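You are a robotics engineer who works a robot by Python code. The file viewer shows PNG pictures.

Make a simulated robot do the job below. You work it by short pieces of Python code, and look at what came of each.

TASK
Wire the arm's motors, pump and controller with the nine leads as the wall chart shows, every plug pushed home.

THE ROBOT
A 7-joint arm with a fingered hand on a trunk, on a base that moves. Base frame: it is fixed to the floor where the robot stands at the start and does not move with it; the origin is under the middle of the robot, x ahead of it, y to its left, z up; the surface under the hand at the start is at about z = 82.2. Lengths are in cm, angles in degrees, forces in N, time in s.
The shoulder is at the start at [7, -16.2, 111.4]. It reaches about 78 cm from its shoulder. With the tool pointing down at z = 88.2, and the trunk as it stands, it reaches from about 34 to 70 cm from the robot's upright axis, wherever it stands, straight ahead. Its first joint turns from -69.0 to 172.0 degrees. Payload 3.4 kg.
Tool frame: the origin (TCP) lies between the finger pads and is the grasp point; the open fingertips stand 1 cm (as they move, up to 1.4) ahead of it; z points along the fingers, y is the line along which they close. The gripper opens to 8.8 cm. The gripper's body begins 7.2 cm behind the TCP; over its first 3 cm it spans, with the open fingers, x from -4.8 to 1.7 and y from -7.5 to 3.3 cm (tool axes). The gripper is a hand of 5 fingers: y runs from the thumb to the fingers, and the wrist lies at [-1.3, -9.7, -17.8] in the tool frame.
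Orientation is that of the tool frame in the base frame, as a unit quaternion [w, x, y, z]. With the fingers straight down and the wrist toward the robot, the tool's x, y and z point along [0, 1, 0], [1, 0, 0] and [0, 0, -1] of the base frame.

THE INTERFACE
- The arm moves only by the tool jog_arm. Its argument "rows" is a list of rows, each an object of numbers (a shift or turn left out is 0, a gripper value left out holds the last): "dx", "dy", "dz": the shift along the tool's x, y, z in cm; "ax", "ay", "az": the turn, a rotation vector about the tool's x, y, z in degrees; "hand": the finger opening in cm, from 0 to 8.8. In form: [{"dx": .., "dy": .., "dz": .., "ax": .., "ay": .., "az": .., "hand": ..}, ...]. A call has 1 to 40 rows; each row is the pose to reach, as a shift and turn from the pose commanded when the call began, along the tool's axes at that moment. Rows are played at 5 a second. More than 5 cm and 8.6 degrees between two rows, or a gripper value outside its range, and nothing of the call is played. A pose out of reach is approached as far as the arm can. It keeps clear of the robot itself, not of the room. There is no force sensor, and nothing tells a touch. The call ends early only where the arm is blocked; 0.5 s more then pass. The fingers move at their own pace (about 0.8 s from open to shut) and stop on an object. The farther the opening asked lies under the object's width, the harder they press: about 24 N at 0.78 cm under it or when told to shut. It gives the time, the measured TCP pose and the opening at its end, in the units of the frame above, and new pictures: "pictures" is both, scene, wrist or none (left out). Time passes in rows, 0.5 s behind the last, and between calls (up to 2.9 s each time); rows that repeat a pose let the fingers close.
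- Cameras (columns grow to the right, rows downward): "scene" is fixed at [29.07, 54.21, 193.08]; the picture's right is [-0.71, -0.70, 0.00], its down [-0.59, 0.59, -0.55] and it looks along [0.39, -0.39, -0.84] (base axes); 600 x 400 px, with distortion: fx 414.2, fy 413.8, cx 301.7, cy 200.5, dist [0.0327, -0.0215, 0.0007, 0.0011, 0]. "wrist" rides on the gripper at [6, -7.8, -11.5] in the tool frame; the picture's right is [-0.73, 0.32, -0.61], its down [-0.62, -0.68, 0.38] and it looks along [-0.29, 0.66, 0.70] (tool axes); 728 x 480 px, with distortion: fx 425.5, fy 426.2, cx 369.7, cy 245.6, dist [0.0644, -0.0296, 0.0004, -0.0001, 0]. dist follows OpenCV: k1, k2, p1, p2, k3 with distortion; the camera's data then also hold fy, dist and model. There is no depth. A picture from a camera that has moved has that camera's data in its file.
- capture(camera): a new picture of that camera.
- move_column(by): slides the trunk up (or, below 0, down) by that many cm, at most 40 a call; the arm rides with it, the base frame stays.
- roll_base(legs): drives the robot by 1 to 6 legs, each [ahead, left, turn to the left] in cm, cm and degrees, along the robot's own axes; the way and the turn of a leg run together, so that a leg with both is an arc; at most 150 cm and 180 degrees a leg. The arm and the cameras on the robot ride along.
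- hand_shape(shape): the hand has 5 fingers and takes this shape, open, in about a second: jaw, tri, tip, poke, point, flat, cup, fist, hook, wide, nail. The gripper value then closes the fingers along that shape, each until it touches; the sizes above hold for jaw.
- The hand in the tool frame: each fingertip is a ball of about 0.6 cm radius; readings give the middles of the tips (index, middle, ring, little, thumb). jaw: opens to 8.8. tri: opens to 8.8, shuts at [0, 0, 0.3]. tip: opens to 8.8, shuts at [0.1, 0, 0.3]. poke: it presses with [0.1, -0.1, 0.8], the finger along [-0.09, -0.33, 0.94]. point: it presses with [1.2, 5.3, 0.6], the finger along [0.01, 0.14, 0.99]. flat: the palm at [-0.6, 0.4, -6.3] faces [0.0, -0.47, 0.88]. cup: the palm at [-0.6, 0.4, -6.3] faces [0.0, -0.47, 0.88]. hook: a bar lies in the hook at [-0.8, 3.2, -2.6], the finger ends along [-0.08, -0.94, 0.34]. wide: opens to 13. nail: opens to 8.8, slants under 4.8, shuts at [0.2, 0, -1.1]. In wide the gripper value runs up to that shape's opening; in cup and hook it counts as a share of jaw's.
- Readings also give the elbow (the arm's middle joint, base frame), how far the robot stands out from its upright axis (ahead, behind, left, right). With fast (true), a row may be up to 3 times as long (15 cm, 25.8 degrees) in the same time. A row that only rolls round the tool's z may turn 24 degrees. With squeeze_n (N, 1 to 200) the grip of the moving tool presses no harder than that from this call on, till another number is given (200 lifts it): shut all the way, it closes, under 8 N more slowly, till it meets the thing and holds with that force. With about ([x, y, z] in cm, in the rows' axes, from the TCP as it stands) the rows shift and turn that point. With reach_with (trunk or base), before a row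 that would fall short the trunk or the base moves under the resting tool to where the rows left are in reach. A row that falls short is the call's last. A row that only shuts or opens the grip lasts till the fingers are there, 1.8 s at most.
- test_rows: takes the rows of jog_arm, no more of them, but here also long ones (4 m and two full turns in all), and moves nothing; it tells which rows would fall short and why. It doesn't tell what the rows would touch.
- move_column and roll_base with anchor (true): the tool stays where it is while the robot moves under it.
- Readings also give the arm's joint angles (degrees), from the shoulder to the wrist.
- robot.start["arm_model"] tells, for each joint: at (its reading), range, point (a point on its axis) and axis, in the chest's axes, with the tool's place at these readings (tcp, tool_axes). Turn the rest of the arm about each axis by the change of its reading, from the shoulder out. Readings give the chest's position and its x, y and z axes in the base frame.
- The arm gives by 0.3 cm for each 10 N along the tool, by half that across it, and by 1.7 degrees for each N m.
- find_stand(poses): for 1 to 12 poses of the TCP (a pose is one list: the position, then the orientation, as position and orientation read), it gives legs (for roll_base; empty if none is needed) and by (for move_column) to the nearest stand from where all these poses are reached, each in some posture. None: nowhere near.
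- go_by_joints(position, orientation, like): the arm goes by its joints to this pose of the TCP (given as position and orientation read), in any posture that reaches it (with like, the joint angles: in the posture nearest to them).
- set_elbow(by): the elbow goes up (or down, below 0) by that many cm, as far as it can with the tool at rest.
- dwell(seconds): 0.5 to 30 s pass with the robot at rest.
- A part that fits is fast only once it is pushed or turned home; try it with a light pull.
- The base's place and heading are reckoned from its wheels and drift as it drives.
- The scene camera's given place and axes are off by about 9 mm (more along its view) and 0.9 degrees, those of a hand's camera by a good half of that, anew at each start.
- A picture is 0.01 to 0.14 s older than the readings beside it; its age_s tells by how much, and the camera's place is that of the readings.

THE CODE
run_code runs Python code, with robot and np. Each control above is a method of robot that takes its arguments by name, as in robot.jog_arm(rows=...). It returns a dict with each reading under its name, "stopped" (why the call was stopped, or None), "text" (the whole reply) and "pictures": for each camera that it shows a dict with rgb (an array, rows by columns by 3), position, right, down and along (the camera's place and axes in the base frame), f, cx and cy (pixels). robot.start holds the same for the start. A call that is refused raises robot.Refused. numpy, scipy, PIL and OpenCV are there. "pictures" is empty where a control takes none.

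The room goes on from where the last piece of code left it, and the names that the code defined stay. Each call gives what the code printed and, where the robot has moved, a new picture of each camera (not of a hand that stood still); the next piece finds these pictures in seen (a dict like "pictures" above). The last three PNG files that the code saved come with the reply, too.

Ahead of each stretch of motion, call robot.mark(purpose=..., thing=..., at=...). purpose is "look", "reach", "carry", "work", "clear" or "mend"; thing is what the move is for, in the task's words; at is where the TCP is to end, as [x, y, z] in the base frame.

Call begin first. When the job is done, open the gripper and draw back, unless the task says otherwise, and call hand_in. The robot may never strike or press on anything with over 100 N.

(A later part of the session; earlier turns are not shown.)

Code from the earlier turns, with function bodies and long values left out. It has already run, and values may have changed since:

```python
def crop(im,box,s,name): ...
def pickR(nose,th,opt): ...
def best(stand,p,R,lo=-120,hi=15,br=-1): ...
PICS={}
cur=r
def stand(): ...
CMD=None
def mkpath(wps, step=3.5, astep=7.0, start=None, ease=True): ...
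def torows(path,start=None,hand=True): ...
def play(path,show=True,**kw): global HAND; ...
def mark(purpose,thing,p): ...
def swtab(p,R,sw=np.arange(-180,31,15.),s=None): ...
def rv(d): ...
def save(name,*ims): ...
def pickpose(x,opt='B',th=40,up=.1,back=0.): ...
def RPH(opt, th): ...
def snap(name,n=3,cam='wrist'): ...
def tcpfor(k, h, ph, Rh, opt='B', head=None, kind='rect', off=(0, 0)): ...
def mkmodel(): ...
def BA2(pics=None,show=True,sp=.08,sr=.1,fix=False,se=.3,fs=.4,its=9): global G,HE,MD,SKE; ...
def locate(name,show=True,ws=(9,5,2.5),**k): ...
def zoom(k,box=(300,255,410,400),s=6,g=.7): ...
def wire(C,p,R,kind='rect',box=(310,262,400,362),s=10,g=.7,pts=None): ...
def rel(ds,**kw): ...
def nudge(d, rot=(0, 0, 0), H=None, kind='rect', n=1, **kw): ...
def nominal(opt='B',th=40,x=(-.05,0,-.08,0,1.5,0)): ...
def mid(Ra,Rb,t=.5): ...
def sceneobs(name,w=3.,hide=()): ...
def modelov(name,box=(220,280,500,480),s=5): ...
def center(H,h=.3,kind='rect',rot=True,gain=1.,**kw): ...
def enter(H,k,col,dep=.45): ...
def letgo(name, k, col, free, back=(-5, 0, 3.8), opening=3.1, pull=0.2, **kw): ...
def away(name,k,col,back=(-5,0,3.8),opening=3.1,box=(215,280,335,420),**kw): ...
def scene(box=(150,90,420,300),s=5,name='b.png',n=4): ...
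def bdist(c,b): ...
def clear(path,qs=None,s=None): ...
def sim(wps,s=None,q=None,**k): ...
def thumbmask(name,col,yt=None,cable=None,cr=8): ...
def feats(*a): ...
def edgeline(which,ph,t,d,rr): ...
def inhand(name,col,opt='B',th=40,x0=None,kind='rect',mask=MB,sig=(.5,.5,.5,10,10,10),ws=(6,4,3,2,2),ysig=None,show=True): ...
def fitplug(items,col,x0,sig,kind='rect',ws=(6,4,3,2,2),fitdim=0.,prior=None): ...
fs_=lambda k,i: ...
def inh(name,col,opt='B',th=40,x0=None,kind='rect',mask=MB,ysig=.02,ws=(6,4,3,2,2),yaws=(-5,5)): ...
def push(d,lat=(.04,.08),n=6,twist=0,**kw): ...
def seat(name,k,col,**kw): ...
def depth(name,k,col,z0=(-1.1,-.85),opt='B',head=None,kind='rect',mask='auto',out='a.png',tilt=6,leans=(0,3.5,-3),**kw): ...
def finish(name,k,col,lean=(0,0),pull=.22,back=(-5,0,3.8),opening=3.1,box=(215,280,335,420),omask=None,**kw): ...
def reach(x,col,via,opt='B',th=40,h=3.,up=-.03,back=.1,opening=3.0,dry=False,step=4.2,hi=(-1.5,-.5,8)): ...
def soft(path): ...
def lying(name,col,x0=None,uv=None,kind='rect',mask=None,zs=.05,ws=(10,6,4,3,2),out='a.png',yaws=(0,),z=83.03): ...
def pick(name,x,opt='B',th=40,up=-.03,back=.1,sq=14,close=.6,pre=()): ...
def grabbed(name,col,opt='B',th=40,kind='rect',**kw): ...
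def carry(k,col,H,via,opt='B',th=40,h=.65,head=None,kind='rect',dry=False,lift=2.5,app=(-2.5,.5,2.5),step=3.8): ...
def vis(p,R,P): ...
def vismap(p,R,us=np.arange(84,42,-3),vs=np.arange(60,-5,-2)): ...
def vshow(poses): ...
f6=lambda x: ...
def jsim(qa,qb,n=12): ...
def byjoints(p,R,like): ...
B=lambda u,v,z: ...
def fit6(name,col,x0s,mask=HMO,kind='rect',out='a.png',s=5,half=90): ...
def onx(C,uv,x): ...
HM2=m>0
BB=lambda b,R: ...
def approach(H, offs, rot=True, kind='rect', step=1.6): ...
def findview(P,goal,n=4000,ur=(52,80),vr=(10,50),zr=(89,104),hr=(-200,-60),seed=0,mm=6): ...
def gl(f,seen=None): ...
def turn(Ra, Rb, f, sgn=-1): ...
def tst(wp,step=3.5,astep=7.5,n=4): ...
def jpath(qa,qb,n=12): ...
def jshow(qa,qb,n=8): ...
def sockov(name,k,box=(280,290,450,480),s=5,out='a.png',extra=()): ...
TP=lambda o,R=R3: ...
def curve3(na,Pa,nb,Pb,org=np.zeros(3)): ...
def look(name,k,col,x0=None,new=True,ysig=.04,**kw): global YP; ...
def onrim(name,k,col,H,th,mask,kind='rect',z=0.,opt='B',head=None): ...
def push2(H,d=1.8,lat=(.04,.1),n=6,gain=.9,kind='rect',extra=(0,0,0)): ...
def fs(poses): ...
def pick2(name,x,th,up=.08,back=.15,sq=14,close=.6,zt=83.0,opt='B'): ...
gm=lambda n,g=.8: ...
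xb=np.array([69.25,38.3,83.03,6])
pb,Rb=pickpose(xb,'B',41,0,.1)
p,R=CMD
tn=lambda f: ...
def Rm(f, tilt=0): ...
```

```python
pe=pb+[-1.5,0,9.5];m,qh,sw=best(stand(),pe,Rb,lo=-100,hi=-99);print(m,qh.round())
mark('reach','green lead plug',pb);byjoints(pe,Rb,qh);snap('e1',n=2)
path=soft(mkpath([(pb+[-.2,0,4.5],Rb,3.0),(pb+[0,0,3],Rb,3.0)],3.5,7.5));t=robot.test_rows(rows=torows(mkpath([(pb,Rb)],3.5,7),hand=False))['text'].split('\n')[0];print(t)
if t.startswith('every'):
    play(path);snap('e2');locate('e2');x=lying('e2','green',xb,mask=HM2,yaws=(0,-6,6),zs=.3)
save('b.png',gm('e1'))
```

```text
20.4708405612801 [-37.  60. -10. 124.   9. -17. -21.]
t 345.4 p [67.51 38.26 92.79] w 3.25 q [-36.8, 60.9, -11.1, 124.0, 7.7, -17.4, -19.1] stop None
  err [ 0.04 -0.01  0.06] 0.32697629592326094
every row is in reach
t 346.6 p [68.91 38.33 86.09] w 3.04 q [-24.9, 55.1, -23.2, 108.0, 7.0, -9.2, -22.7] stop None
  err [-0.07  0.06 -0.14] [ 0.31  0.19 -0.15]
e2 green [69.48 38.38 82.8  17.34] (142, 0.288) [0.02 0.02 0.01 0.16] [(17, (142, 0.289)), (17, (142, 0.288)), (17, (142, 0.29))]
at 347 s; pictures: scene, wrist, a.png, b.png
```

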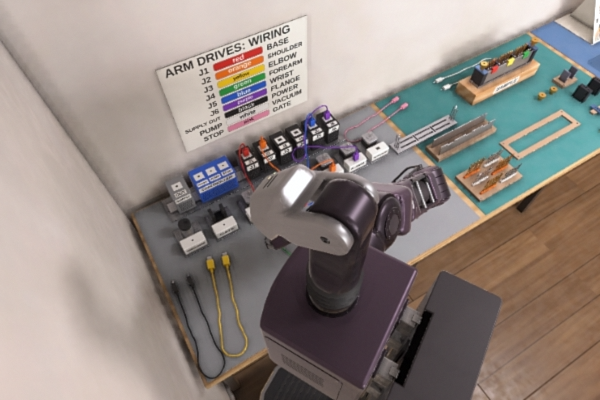

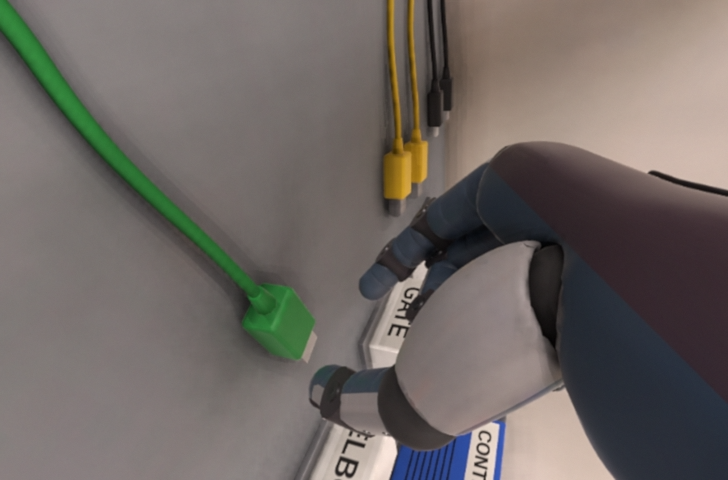

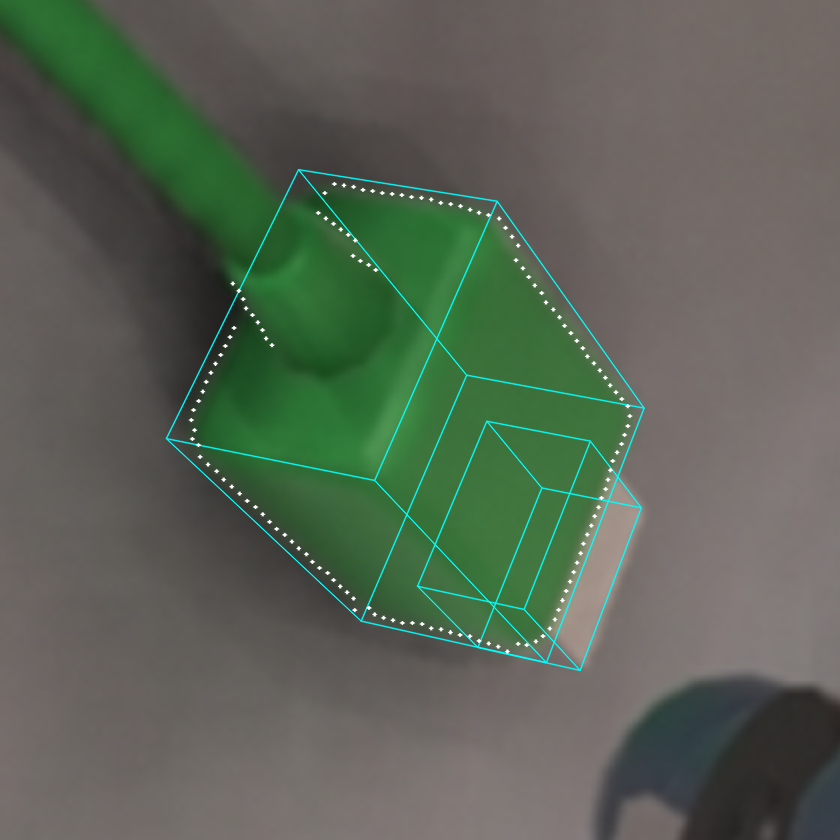

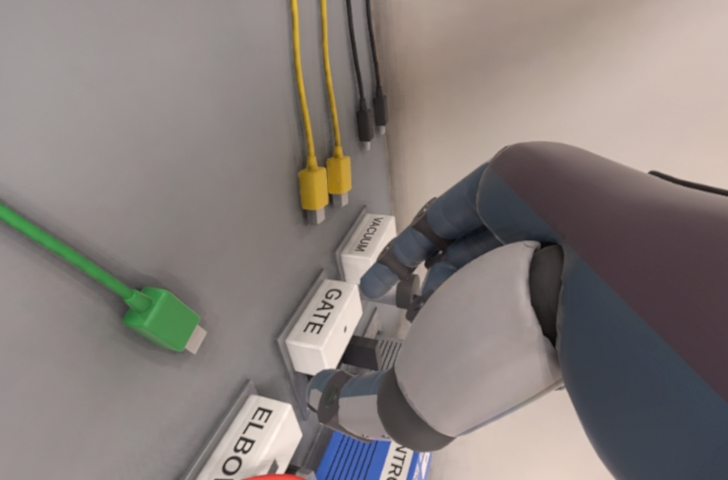

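```python
TH=41
ok=pick2('e2',x,TH,up=0,back=.1);YP=0;H=grabbed('e2g','green',th=TH);print(cur['joint angles'])
ps,Rs=tcpfor('FOREARM',.6,H[1],RPH('B',TH)@rv([0,H[0][4],0]));print(ps)
p,R=CMD;hv=ps+[-4,0.5,2.2]
wp=[(p+[-.2,-.3,3],R),((69,33,92),turn(R,Rs,.12)),((69.5,22,97),turn(R,Rs,.38)),((71,9,97.5),turn(R,Rs,.68)),((73.5,-2,95),turn(R,Rs,.92)),(hv,Rs)]
tst(wp,4,8,3)
```

```text
t 348.1 p [69.21 38.05 83.11] w 3.06 q [-10.9, 60.7, -42.3, 96.5, 8.1, 4.7, -23.8] stop None
  err [ 0.16 -0.11 -0.01] [-0.11 -0.15 -0.04]
t 348.9 p [69.22 38.2  83.16] w 1.42 q [-11.0, 60.8, -42.3, 96.5, 8.2, 4.8, -23.7] stop None
  tips [-0.02, 1.32, 0.35] [0.01, -1.34, 0.19]
  shift [0.18 0.03 0.04]
e2g inhand [ 0.41  0.01 -0.08  0.09 -1.13 -5.47] (92, 0.358) starts [(-5.5, 92, 0.358), (-6.1, 91, 0.382), (-4.4, 91, 0.458)]
[-11.0, 60.8, -42.3, 96.5, 8.2, 4.8, -23.7]
[79.68 -7.36 89.33]
sim: 28 rows worst 0.0 0.0 min margin 5.8 max step 14.0 end [  7.  16.  90.  75.  18. -35.  35.] 9
clear: {}
would fall short: row 26 (row 26: joint 5, 6 at its end (1 is at the shoulder); short by 1.7 cm and 263.0 degrees; another posture of the arm reaches the last pose; with reach_with the robot looks for a place from which the rows are in reach)
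  best margins [41, 33, 30, 30, 30, 30, 28, 27, 25, 27, 30, 34, 37, 42]
   [-15.  65. -38. 103.  10.   3. -23.] -113
   [-42.  62.  -8. 108.  17.  11. -23.] -113
   [-55.  54.   7. 107.  25.  23. -19.] -115
   [-60.  45.  15. 105.  33.  32. -11.] -114
   [-59.  36.  20. 101.  42.  36.  -2.] -109
   [-55.  27.  27.  99.  53.  32.   6.] -98
   [-47.  16.  40. 100.  66.  15.   6.] -76
   [-20.   2.  69.  98.  55. -19.   7.] -29
   [ -3.   5.  83.  93.  34. -33.  23.] -6
   [  7.  16.  90.  75.  18. -35.  35.] 9
at 349 s; pictures: scene, wrist, b.png
```

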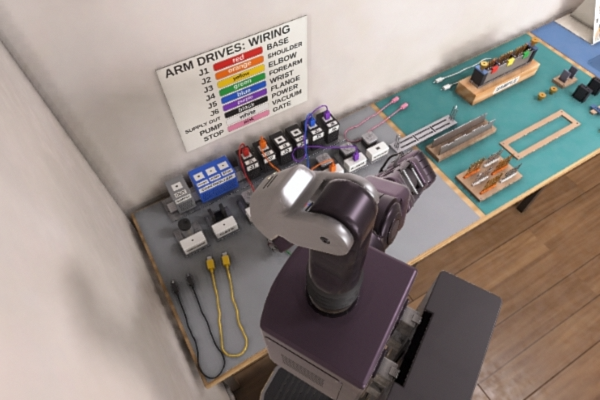

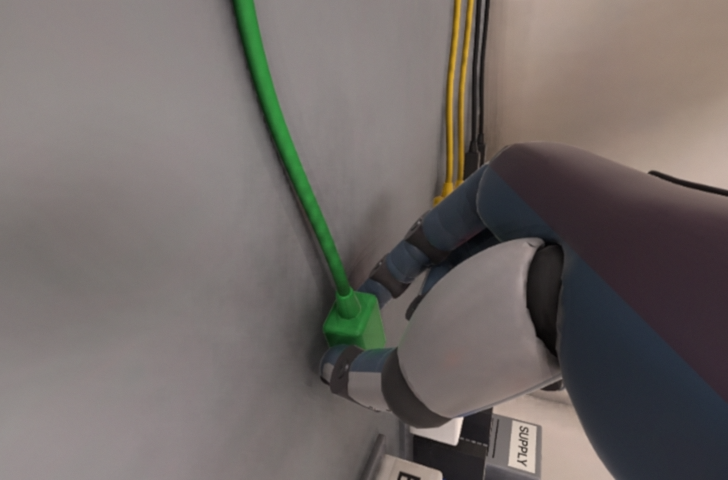

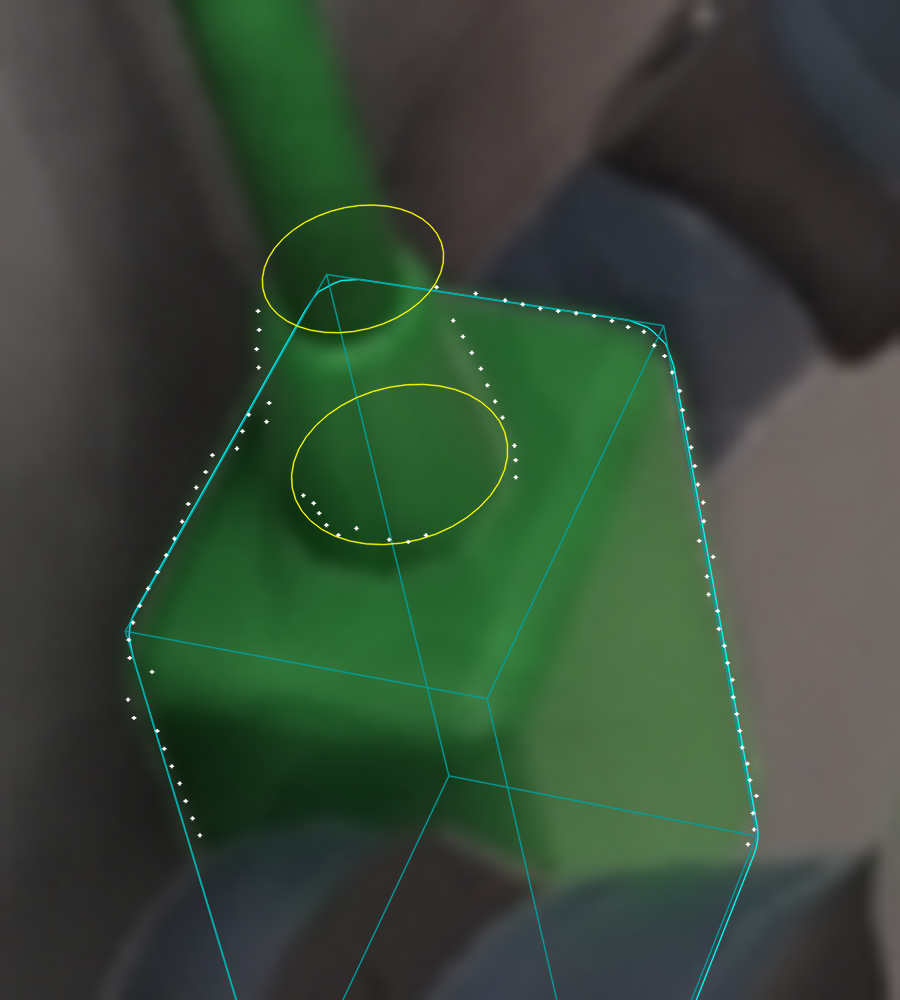

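```python
wl=[(p+[-.2,-.3,3],R),((68.5,34,92),mid(R,pickR(0,36,'B'),1.))]
o=sim(wl,step=4,astep=8);ql=o[-1][0];print(robot.test_rows(rows=torows(mkpath(wl,4,8),hand=False))['text'].split('\n')[0])
for h2 in(ps+[-5,.5,3.5],):
  for lo,hi in((-30,-29),(-10,-9),(5,6)):
    m,qh,sw=best(stand(),h2,Rs,lo=lo,hi=hi);print(m,qh.round(),sw);o=jpath(ql,qh,8);print('   ',[tuple(float(v) for v in a[0].round(1)) for a in o])
jshow(ql,qh,8)
```

```text
sim: 4 rows worst 0.0 0.0 min margin 21.6 max step 13.0 end [-44.  64.  -4. 120.  12. -14. -14.] -108
clear: {}
every row is in reach
42.260526888600786 [-16.  19.  66.  80.   9. -32.  79.] -30.0
    [(68.5, 34.0, 92.0), (75.4, 31.0, 94.2), (80.9, 26.5, 96.9), (84.6, 20.9, 99.3), (86.3, 14.6, 100.9), (86.0, 8.0, 101.3), (83.8, 1.8, 100.2), (80.0, -3.3, 97.3), (74.7, -6.7, 92.8)]
38.64800848502663 [ -5.  16.  79.  80.  15. -35.  55.] -10.0
    [(68.5, 34.0, 92.0), (77.1, 31.0, 95.7), (83.7, 26.0, 100.0), (87.6, 19.5, 103.9), (88.9, 12.1, 106.2), (87.7, 4.8, 106.5), (84.5, -1.4, 104.2), (80.0, -5.5, 99.5), (74.8, -6.7, 92.8)]
37.62921003648689 [  4.  15.  88.  80.  18. -38.  38.] 5.0
    [(68.5, 34.0, 92.0), (78.5, 31.0, 97.0), (85.7, 25.4, 102.8), (89.6, 17.9, 107.8), (90.2, 9.6, 110.8), (88.2, 1.8, 110.7), (84.2, -4.3, 107.3), (79.5, -7.4, 101.0), (74.8, -6.7, 92.8)]
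[68.5 34.  92. ] z [ 0.59 -0.   -0.81] y [-0.  1. -0.]
[78.5 31.  97. ] z [ 0.68 -0.1  -0.73] y [0.29 0.95 0.14]
[ 85.7  25.4 102.8] z [ 0.71 -0.2  -0.67] y [0.53 0.78 0.34]
[ 89.6  17.9 107.8] z [ 0.71 -0.26 -0.66] y [0.68 0.49 0.54]
[ 90.2   9.6 110.8] z [ 0.69 -0.28 -0.67] y [0.72 0.11 0.69]
[ 88.2   1.8 110.7] z [ 0.68 -0.25 -0.69] y [ 0.63 -0.29  0.72]
[ 84.2  -4.3 107.3] z [ 0.68 -0.18 -0.71] y [ 0.45 -0.66  0.61]
[ 79.5  -7.4 101. ] z [ 0.72 -0.09 -0.69] y [ 0.22 -0.91  0.35]
[74.8 -6.7 92.8] z [ 0.77 -0.01 -0.64] y [-0.01 -1.   -0.  ]
clear: {}
at 349 s; pictures: scene, wrist
```

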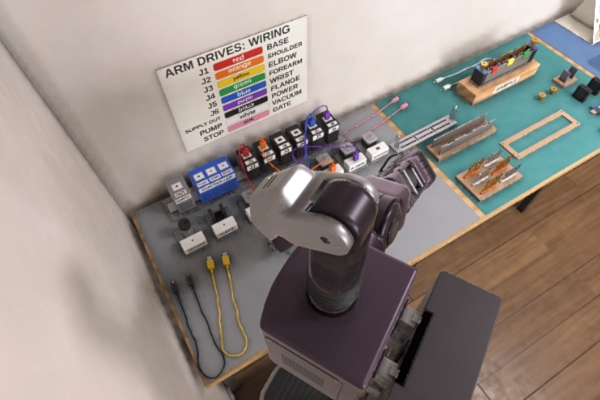

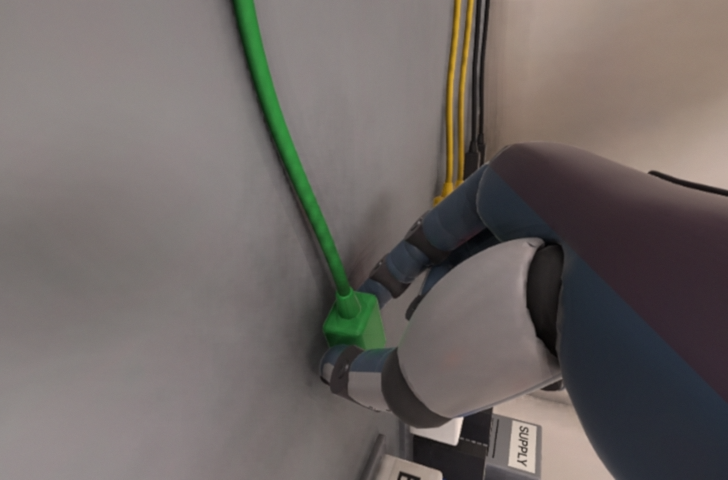

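```python
for ths in((28,12,-10,-35),(22,5,-15,-38),(15,-5,-25,-42)):
    wp=[(p+[-.2,-.3,3],pickR(15,38,'B')),((68.5,32,92),pickR(-8,ths[0],'B')),((69.5,21,96.5),pickR(-55,ths[1],'B')),((71,9,97),pickR(-112,ths[2],'B')),((73.5,-2,94.5),pickR(-160,ths[3],'B')),(hv,Rs)]
    tst(wp,4,8,4)
```

```text
sim: 31 rows worst 0.0 0.0 min margin 0.0 max step 10.0 end [ -6.  18.  75.  75.  13. -31.  60.] -14
clear: {}
would fall short: row 28 (row 28: joint 6 at its end (1 is at the shoulder); short by 1.1 cm and 245.0 degrees; another posture of the arm reaches the last pose; with reach_with the robot looks for a place from which the rows are in reach)
  best margins [40, 30, 24, 21, 19, 19, 22, 22, 22, 21, 25, 29, 33, 37, 43, 46]
   [-13.  66. -40. 104.  12.  -0. -21.] -113
   [-46.  69.  -2. 120.  15. -15.  -4.] -112
   [-65.  61.  25. 125.  26. -25.   6.] -107
   [-62.  48.  38. 122.  41. -38.  10.] -93
   [-52.  35.  47. 115.  45. -49.  21.] -75
   [-40.  27.  56. 106.  41. -55.  34.] -58
   [-27.  21.  64.  96.  32. -52.  46.] -41
   [-14.  18.  70.  84.  20. -40.  56.] -24
sim: 31 rows worst 0.0 0.0 min margin 0.0 max step 13.0 end [ -5.  17.  76.  75.  13. -31.  58.] -12
clear: {}
would fall short: row 28 (row 28: joint 6 at its end (1 is at the shoulder); short by 1.2 cm and 245.0 degrees; another posture of the arm reaches the last pose; with reach_with the robot looks for a place from which the rows are in reach)
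  best margins [40, 31, 26, 24, 22, 23, 22, 22, 23, 24, 26, 30, 33, 37, 43, 46]
   [-13.  66. -40. 104.  12.  -0. -21.] -113
   [-40.  75. -11. 118.  18. -12.  -1.] -117
   [-66.  65.  25. 122.  44. -21.  -6.] -109
   [-62.  49.  39. 119.  57. -37.  -1.] -93
   [-52.  35.  48. 112.  55. -48.  13.] -75
   [-40.  26.  57. 105.  48. -53.  29.] -58
   [-27.  20.  65.  95.  36. -50.  42.] -41
   [-13.  17.  71.  84.  22. -40.  54.] -23
sim: 32 rows worst 0.0 0.0 min margin 0.0 max step 29.0 end [ -4.  17.  77.  75.  14. -32.  57.] -11
clear: {}
would fall short: row 29 (row 29: joint 6 at its end (1 is at the shoulder); short by 1.2 cm and 253.0 degrees; another posture of the arm reaches the last pose; with reach_with the robot looks for a place from which the rows are in reach)
  best margins [40, 33, 29, 28, 26, 24, 22, 22, 22, 25, 25, 29, 33, 37, 42, 44]
   [-13.  66. -40. 104.  12.  -0. -21.] -113
   [-23.  79. -29. 115.  23.  -9.  -2.] -121
   [-66.  73.  22. 117.  67. -16. -24.] -115
   [-61.  53.  38. 114.  78. -37. -19.] -95
   [-53.  37.  48. 107.  75. -45.  -4.] -78
   [-44.  28.  56. 102.  65. -49.  18.] -64
   [-32.  20.  63.  96.  49. -46.  35.] -48
   [-18.  17.  70.  87.  30. -42.  49.] -29
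at 349 s; pictures: scene, wrist
```

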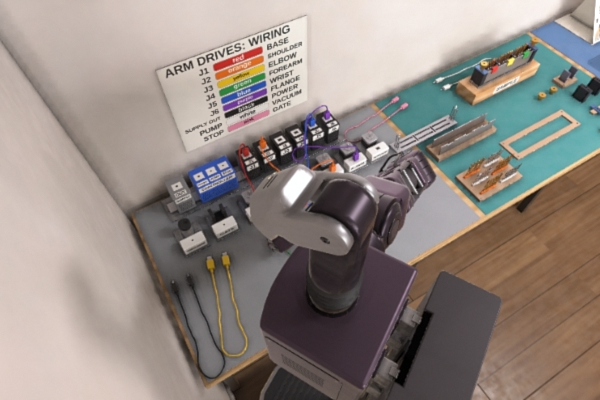

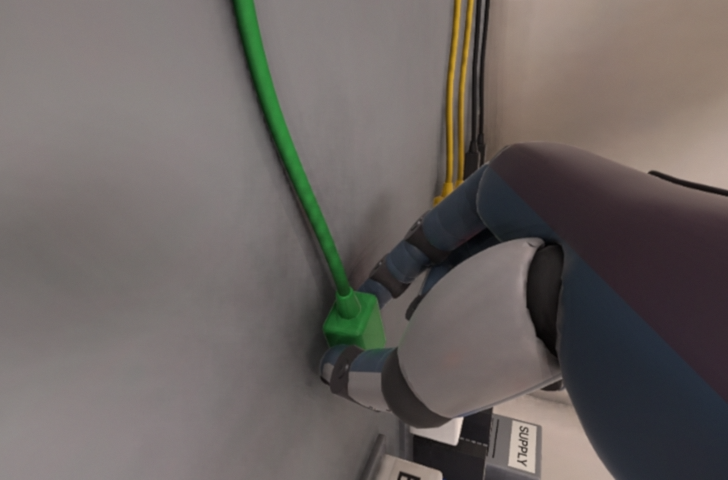

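```python
wl=[(p+[-.3,-.3,3],pickR(15,39,'B')),(p+[-1.5,-1.5,6],pickR(12,36,'B'))]
o=sim(wl,step=4,astep=8);ql=o[-1][0]
P_=lambda o:[tuple(float(v) for v in a[0].round(1)) for a in o]
h2=ps+[-5,.5,3.]
for pm,hd,th,sw_ in(((66,22,96),-45,10,-65),((66,18,97),-70,5,-60),((65,24,96),-30,15,-70),((66,14,97),-90,0,-50)):
    Rm_=pickR(hd,th,'B');m,qm,sw=best(stand(),np.array(pm,float),Rm_,lo=sw_,hi=sw_+1);print(pm,m,qm.round());print('   ',P_(jpath(ql,qm,6)))
    for s2 in(-35,-15):
        m,qh,sw=best(stand(),h2,Rs,lo=s2,hi=s2+1);print('   ',s2,P_(jpath(qm,qh,6)))
for s2 in(-70,-55,-45):
    m,qh,sw=best(stand(),h2,Rs,lo=s2,hi=s2+1);print('direct',s2,m,qh.round(),P_(jpath(ql,qh,8)))
```

```text
sim: 2 rows worst 0.0 0.0 min margin 30.7 max step 11.0 end [-27.  69. -26. 113.  13.  -5. -19.] -114
clear: {}
(66, 22, 96) 18.823696017459895 [-46.  26.  43. 125.  58. -60. -37.]
    [(67.5, 36.7, 89.1), (70.3, 36.9, 90.5), (72.1, 35.5, 91.8), (72.5, 32.9, 92.8), (71.6, 29.5, 93.8), (69.4, 25.8, 94.8), (66.0, 22.0, 95.9)]
    -35 [(66.0, 22.0, 95.9), (69.9, 16.8, 95.5), (72.8, 11.4, 95.2), (74.7, 6.1, 95.0), (75.6, 1.1, 94.5), (75.6, -3.3, 93.7), (74.7, -6.7, 92.3)]
    -15 [(66.0, 22.0, 95.9), (70.9, 16.3, 96.6), (74.3, 10.5, 97.4), (76.1, 4.8, 97.6), (76.5, -0.3, 97.0), (75.9, -4.3, 95.2), (74.8, -6.7, 92.3)]
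(66, 18, 97) 17.09469083845122 [-44.  22.  49. 126.  49. -64. -15.]
    [(67.5, 36.7, 89.1), (71.0, 37.1, 90.9), (73.3, 35.3, 92.7), (74.0, 32.0, 94.0), (73.1, 27.5, 95.1), (70.4, 22.7, 96.0), (66.0, 18.0, 96.9)]
    -35 [(66.0, 18.0, 96.9), (69.3, 13.4, 96.3), (71.9, 8.7, 95.8), (73.7, 4.1, 95.3), (74.6, -0.1, 94.6), (74.9, -3.8, 93.6), (74.7, -6.7, 92.3)]
    -15 [(66.0, 18.0, 96.9), (70.1, 13.0, 97.4), (73.0, 7.8, 97.7), (74.6, 2.9, 97.5), (75.3, -1.4, 96.7), (75.2, -4.7, 94.9), (74.8, -6.7, 92.3)]
(65, 24, 96) 17.094737803433105 [-49.  28.  40. 127.  63. -57. -51.]
    [(67.5, 36.7, 89.1), (69.7, 36.9, 90.3), (70.9, 35.8, 91.4), (71.0, 33.5, 92.4), (70.0, 30.6, 93.4), (68.0, 27.3, 94.5), (65.0, 24.0, 95.9)]
    -35 [(65.0, 24.0, 95.9), (69.3, 18.3, 95.4), (72.6, 12.6, 95.3), (74.8, 7.0, 95.1), (75.8, 1.6, 94.7), (75.7, -3.0, 93.9), (74.7, -6.7, 92.3)]
    -15 [(65.0, 24.0, 95.9), (70.6, 17.9, 96.7), (74.4, 11.6, 97.6), (76.4, 5.5, 98.0), (76.8, 0.0, 97.4), (76.1, -4.2, 95.6), (74.8, -6.7, 92.3)]
(66, 14, 97) 10.906036622752268 [-38.  16.  57. 123.  44. -70.  -5.]
    [(67.5, 36.7, 89.1), (72.4, 37.0, 91.5), (75.7, 34.6, 93.8), (76.9, 30.2, 95.5), (75.7, 24.7, 96.4), (72.0, 19.0, 96.8), (66.0, 14.1, 96.9)]
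    -35 [(66.0, 14.1, 96.9), (68.7, 10.2, 96.0), (70.8, 6.3, 95.2), (72.5, 2.5, 94.5), (73.6, -1.1, 93.8), (74.3, -4.2, 93.1), (74.7, -6.7, 92.3)]
    -15 [(66.0, 14.1, 96.9), (69.2, 9.9, 96.8), (71.6, 5.6, 96.6), (73.2, 1.6, 96.2), (74.1, -1.9, 95.3), (74.5, -4.7, 94.0), (74.8, -6.7, 92.3)]
direct -70 29.1439416000744 [-37.  33.  42.  78.  -8. -31. 133.] [(67.5, 36.7, 89.1), (72.0, 34.6, 89.1), (75.9, 31.6, 89.5), (79.2, 27.6, 90.0), (81.5, 22.4, 90.7), (82.6, 16.2, 91.3), (82.0, 9.0, 91.8), (79.5, 1.2, 92.1), (74.7, -6.8, 92.3)]
direct -55 36.399632445044716 [-30.  27.  50.  78.  -2. -30. 113.] [(67.5, 36.7, 89.1), (73.1, 35.2, 90.0), (78.0, 32.3, 91.2), (81.9, 28.1, 92.5), (84.4, 22.5, 93.6), (85.3, 15.8, 94.3), (84.1, 8.4, 94.4), (80.7, 0.6, 93.7), (74.7, -6.7, 92.3)]
direct -45 41.56235019421905 [-24.  24.  56.  78.   3. -30.  99.] [(67.5, 36.7, 89.1), (73.9, 35.5, 90.6), (79.5, 32.7, 92.5), (83.8, 28.2, 94.4), (86.4, 22.2, 95.9), (87.0, 15.2, 96.6), (85.4, 7.6, 96.3), (81.3, -0.0, 94.9), (74.7, -6.7, 92.3)]
at 349 s; pictures: none, as the robot has not moved
```

```python
mark('carry','green lead plug to FOREARM',ps)
play(mkpath(wl,4,8))
pm=np.array([66,21,96.5]);Rm_=pickR(-48,9,'B');m,qm,sw=best(stand(),pm,Rm_,lo=-65,hi=-64);o=jpath(cur['joint angles'],qm,6);print(P_(o))
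assert max(a[0][0] for a in o)<74.5
byjoints(pm,Rm_,qm)
m,qh,sw=best(stand(),h2,Rs,lo=-25,hi=-24);o=jpath(cur['joint angles'],qh,6);print(P_(o))
assert max(a[0][0] for a in o)<77
byjoints(h2,Rs,qh);snap('e3');locate('e3');crop(gm('e3',.7),(290,240,420,400),7,'b.png')
```

```text
t 349.8 p [67.83 36.71 89.15] w 1.34 q [-25.6, 69.5, -27.0, 113.8, 12.7, -6.4, -17.9] stop None
  err [0.29 0.05 0.03] [-0.12 -0.03  0.09]
[(67.7, 36.8, 89.3), (70.6, 37.1, 90.8), (72.4, 35.5, 92.1), (72.8, 32.7, 93.2), (71.9, 29.1, 94.1), (69.6, 25.1, 95.2), (66.0, 21.0, 96.4)]
t 352.3 p [65.96 20.94 96.55] w 1.25 q [-47.2, 27.1, 44.4, 125.6, 58.9, -59.3, -33.2] stop None
  err [-0.04 -0.06  0.05] 0.24912165611363854
[(65.9, 21.2, 96.6), (70.3, 15.8, 96.7), (73.5, 10.3, 96.9), (75.3, 4.9, 96.9), (76.0, 0.0, 96.2), (75.7, -4.0, 94.7), (74.8, -6.7, 92.3)]
t 355.4 p [74.68 -6.8  92.31] w 1.5 q [-11.8, 17.0, 70.8, 79.6, 11.2, -32.7, 69.6] stop None
  err [ 0.    0.06 -0.02] 0.03170593427883686
  e3 29 med 0.06 [-0.01 -0.   -0.02 -0.01  0.04  0.06] +- [0.03 0.02 0.04]
at 355 s; pictures: scene, wrist, b.png
```

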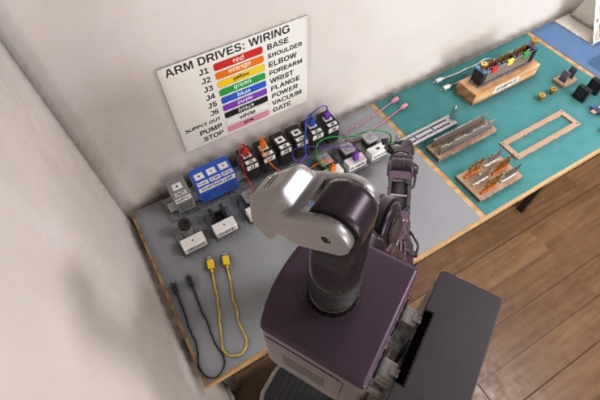

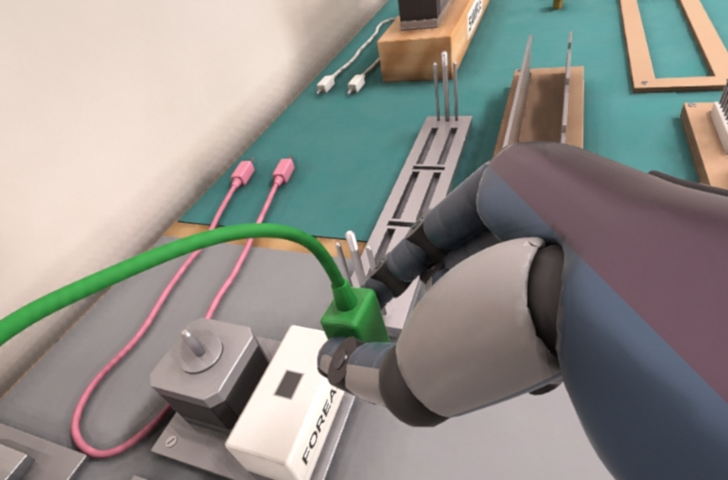

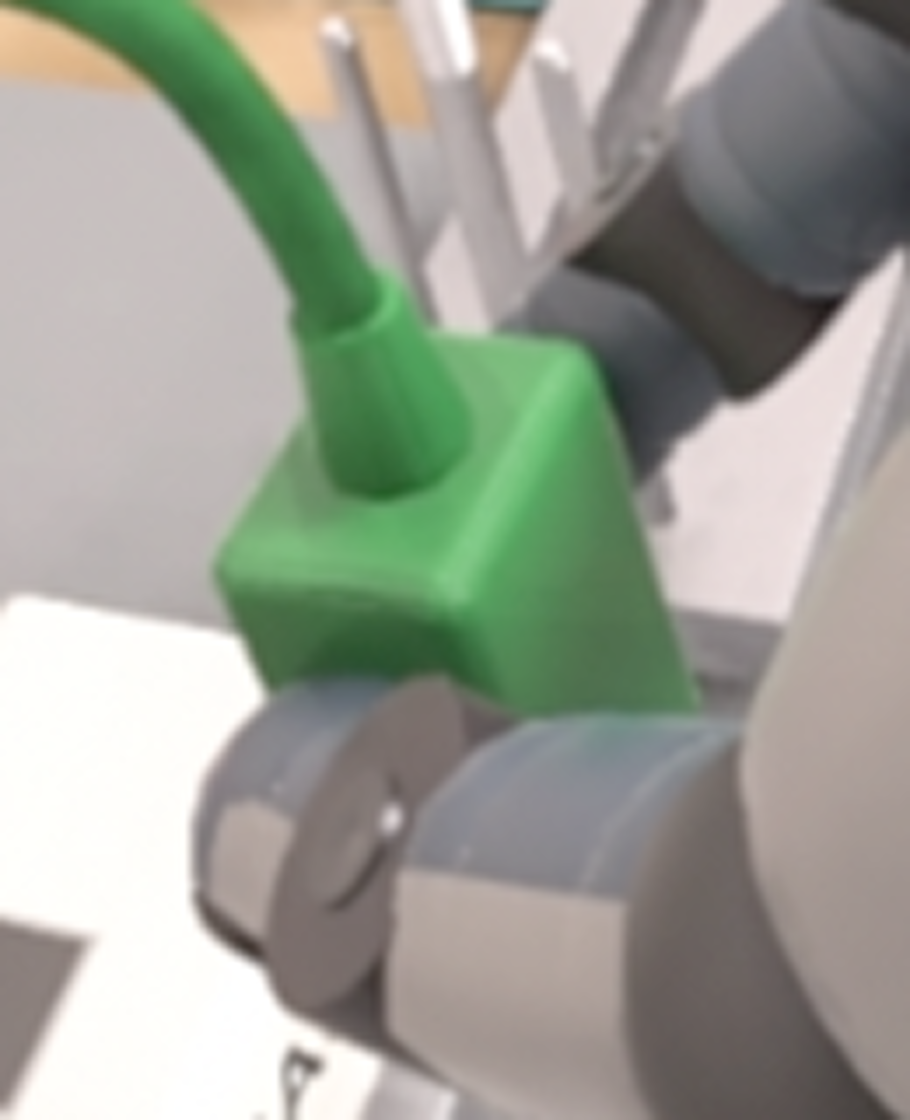

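```python
im=scene((290,105,430,205),9,'b.png',n=8)
H=look('e3','FOREARM','green',np.array([.3,0,-.05,0,-6,0]),th=TH,g=1.,new=False)
sockov('e3','FOREARM',box=(200,300,400,480),s=5,out='c.png')
```

```text
e3 inhand [ 0.24  0.06 -0.03  1.43 -7.73 -5.71] (120, 0.209) starts [(-5.7, 120, 0.213), (-5.8, 120, 0.211), (-5.7, 120, 0.209)]
  tip-socket [-5.36  0.69  3.76] tilt [ 5.86  6.58 -1.29]
  yt 342 tcp-cmd [-0.02 -0.03 -0.03] fingers [-5.05 -0.84  6.41] [-5.07  1.69  6.71] chest [-0.0001, -0.0023]
at 355 s; pictures: b.png, a.png, c.png
```

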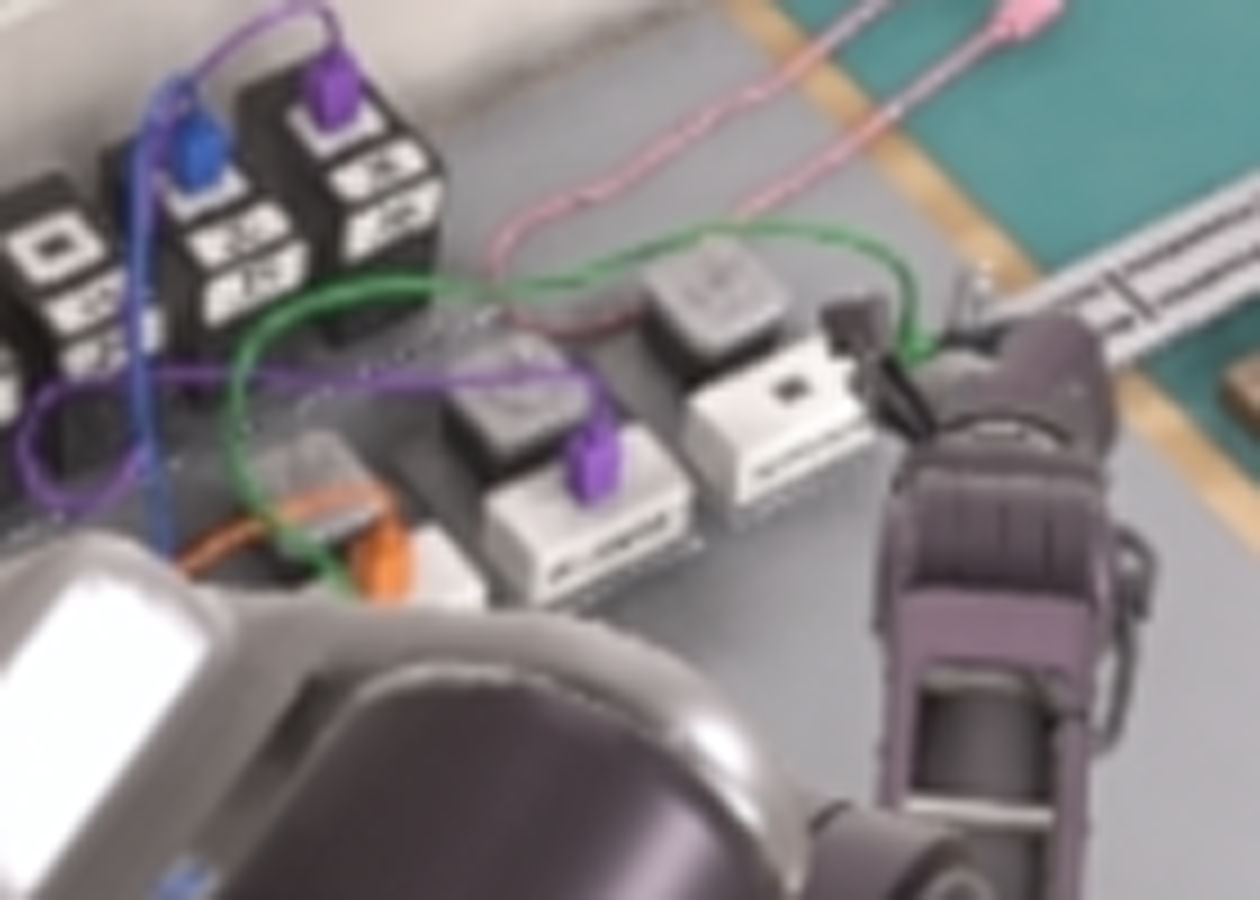

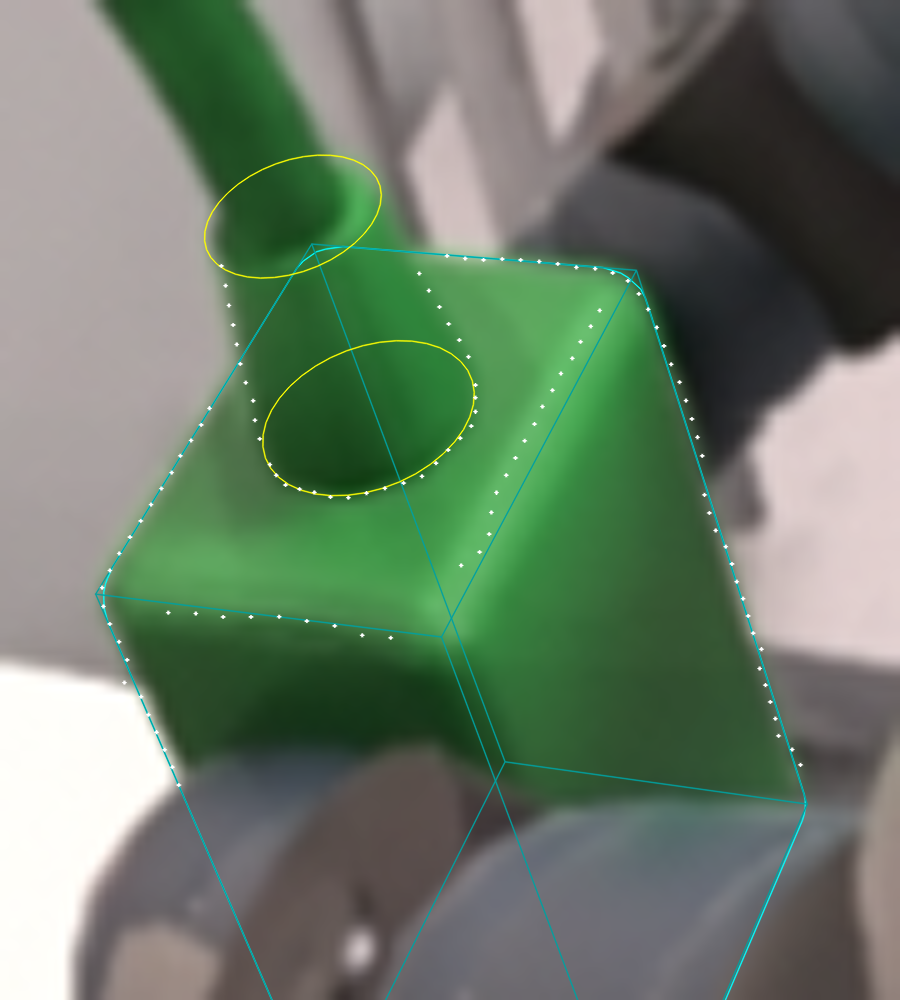

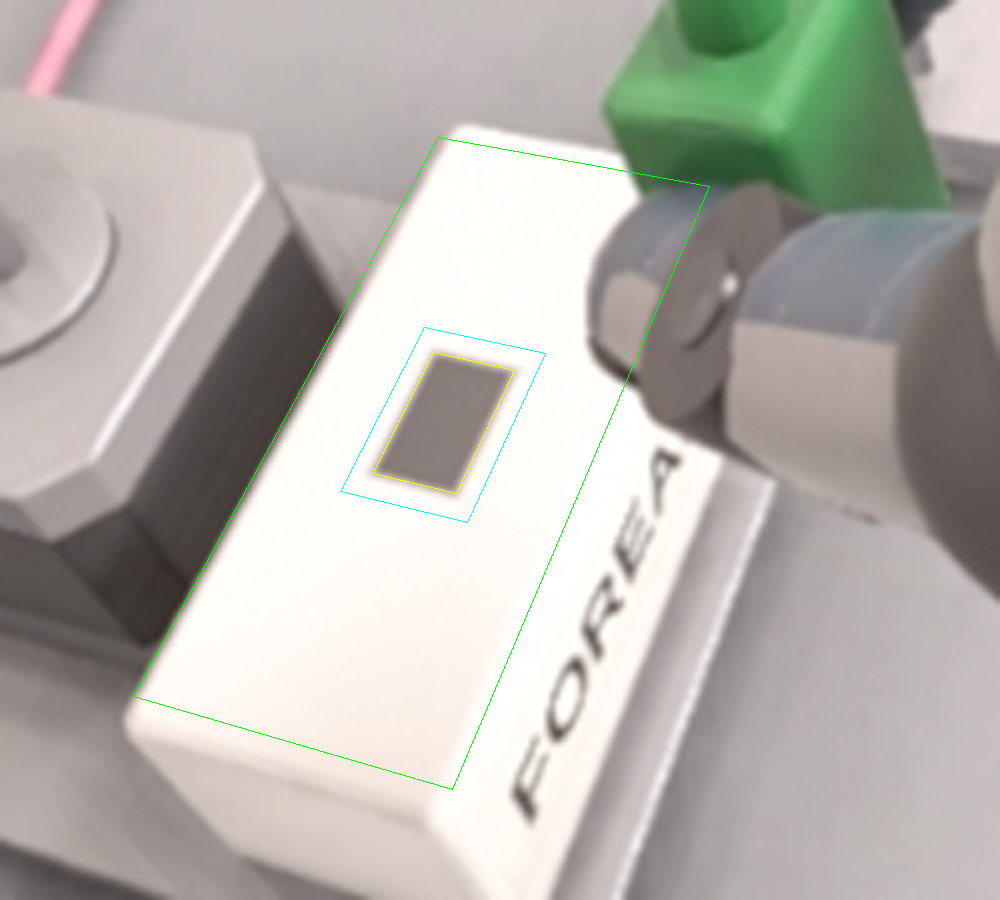

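```python
approach(H,[(-1.8,0.2,1.5),(0,0,.5)],rot=True)
snap('e4');locate('e4');H=look('e4','FOREARM','green',H[0],th=TH,g=1.,new=False);sockov('e4','FOREARM',box=(260,300,440,480),s=5,out='c.png');print(cur['joint angles'])
```

```text
t 357.2 p [79.66 -7.3  89.14] w 1.4 q [-3.9, 22.9, 67.3, 56.2, 9.9, -8.3, 66.8] stop None
  err [-0.05 -0.04  0.08] [ 0.1 -0.2 -0.1]
  e4 9 med 0.06 [-0.    0.05 -0.03  0.    0.01  0.01] +- [0.04 0.03 0.06]
e4 inhand [ 0.32  0.07  0.   -2.91 -8.53 -0.03] (125, 0.194) starts [(0.1, 125, 0.207), (-0.0, 125, 0.194), (0.1, 125, 0.206)]
  tip-socket [-0.11 -0.25  0.49] tilt [-5.88  0.76  3.76]
  yt 345 tcp-cmd [-0.09  0.    0.03] fingers [-0.03 -1.2   3.56] [-0.13  1.3   3.2 ] chest [0.0002, -0.0025]
[-3.9, 22.9, 67.3, 56.2, 9.9, -8.3, 66.8]
at 357 s; pictures: scene, wrist, a.png, c.png
```

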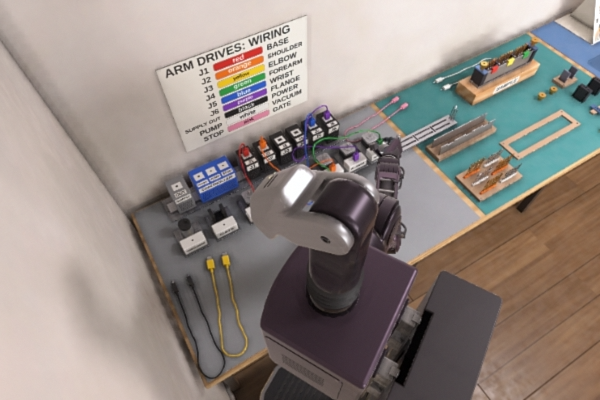

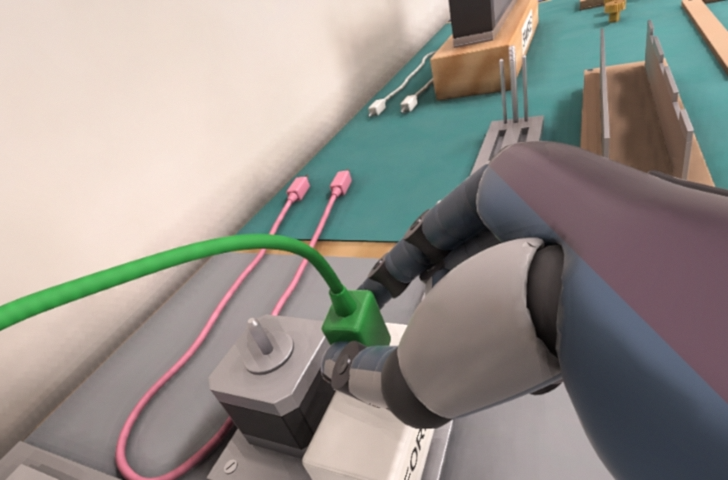

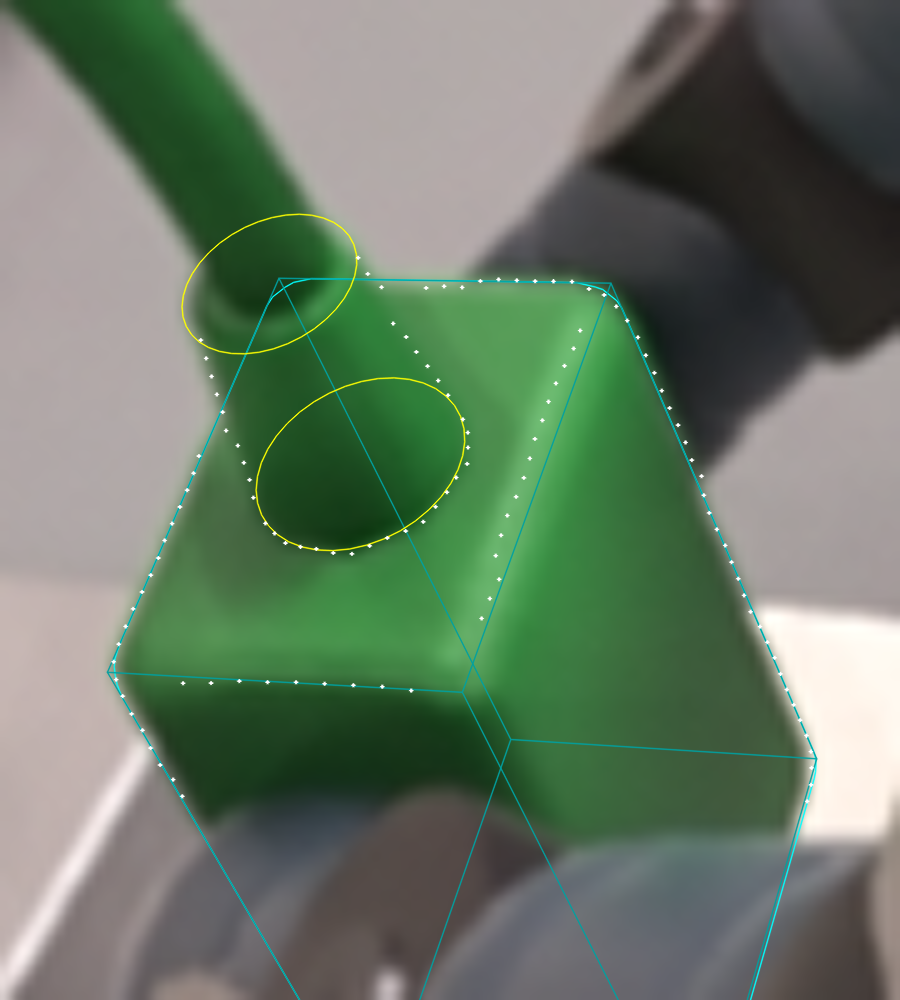

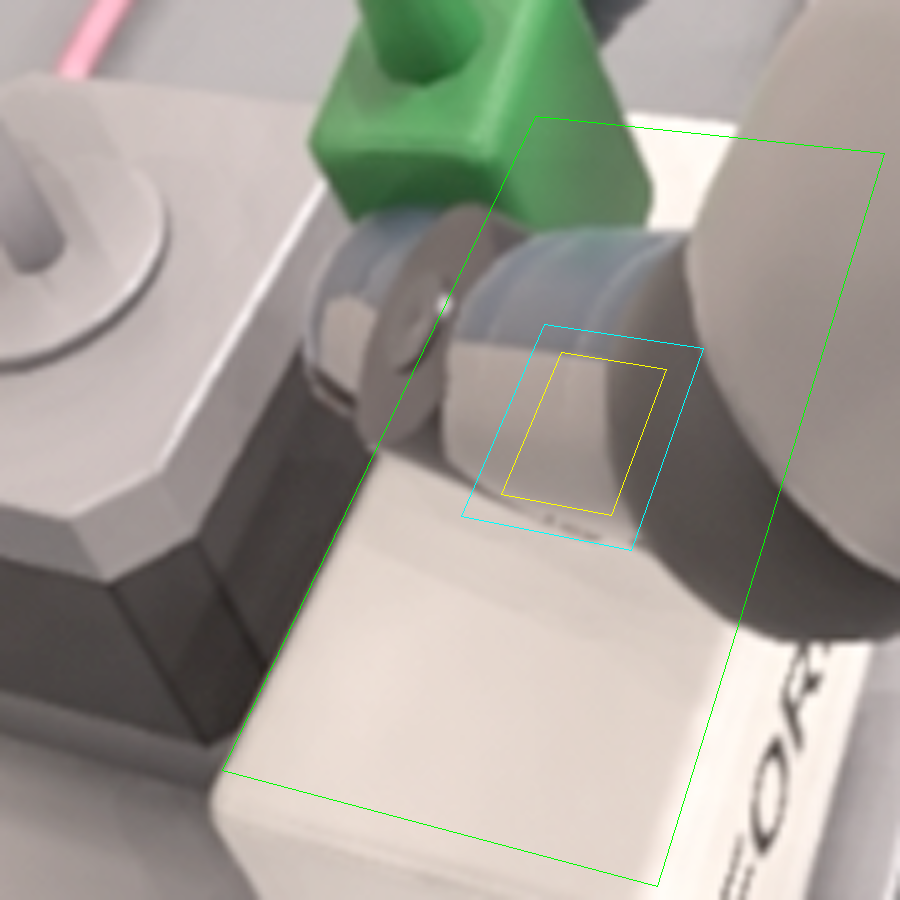

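```python
H2=H[:4]+(H[4]*[.85,1,.85],)
center(H2,.36,rot=True,gain=1.,n=2)
H=look('e5','FOREARM','green',H[0],th=TH,g=1.);FREE=PICS['e5']['fit'][0]-CMD[0]
if np.abs(H[3][:2]).max()<.2 and np.abs(H[4]).max()<2.6:
    enter(H,'FOREARM','green',dep=.5);H=look('e6','FOREARM','green',H[0],th=TH,g=1.);print(PICS['e6']['fit'][0]-CMD[0]-FREE)
```

```text
t 358.1 p [79.71 -7.12 89.02] w 1.4 q [-1.1, 22.0, 70.8, 57.7, 9.1, -13.4, 67.6] stop None
  err [-0.09  0.13  0.07] [0.3  0.11 0.15]
  e5 8 med 0.04 [-0.01 -0.01 -0.   -0.    0.    0.  ] +- [0.04 0.03 0.06]
e5 inhand [ 0.32  0.07  0.   -2.98 -8.52  0.01] (125, 0.214) starts [(0.0, 125, 0.214), (-0.0, 125, 0.218), (0.0, 125, 0.226)]
  tip-socket [-0.06  0.06  0.35] tilt [-0.69  0.19  0.74]
  yt 346 tcp-cmd [-0.13  0.05  0.02] fingers [-0.07 -1.17  3.32] [-0.02  1.35  3.19] chest [0.0001, -0.0024]
t 359.5 p [79.81 -7.3  88.22] w 1.42 q [-0.8, 23.3, 70.0, 53.7, 9.7, -10.3, 67.4] stop None
  err [-0.05  0.01  0.12] [-0.07 -0.24 -0.08]
  e6 9 med 0.09 [-0.03  0.   -0.02 -0.    0.01  0.02] +- [0.04 0.03 0.06]
e6 inhand [  0.23   0.06  -0.02  -1.64 -11.22  -2.03] (127, 0.273) starts [(-2.0, 126, 0.275), (-2.0, 127, 0.273), (-2.1, 126, 0.27)]
  tip-socket [-0.02 -0.01 -0.28] tilt [ 1.1   2.58 -0.53]
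  yt 344 tcp-cmd [-0.06 -0.04  0.13] fingers [ 0.06 -1.32  2.59] [0.15 1.27 2.59] chest [-0.0002, -0.0018]
[ 0.07 -0.09  0.12]
at 359 s; pictures: scene, wrist, a.png
```

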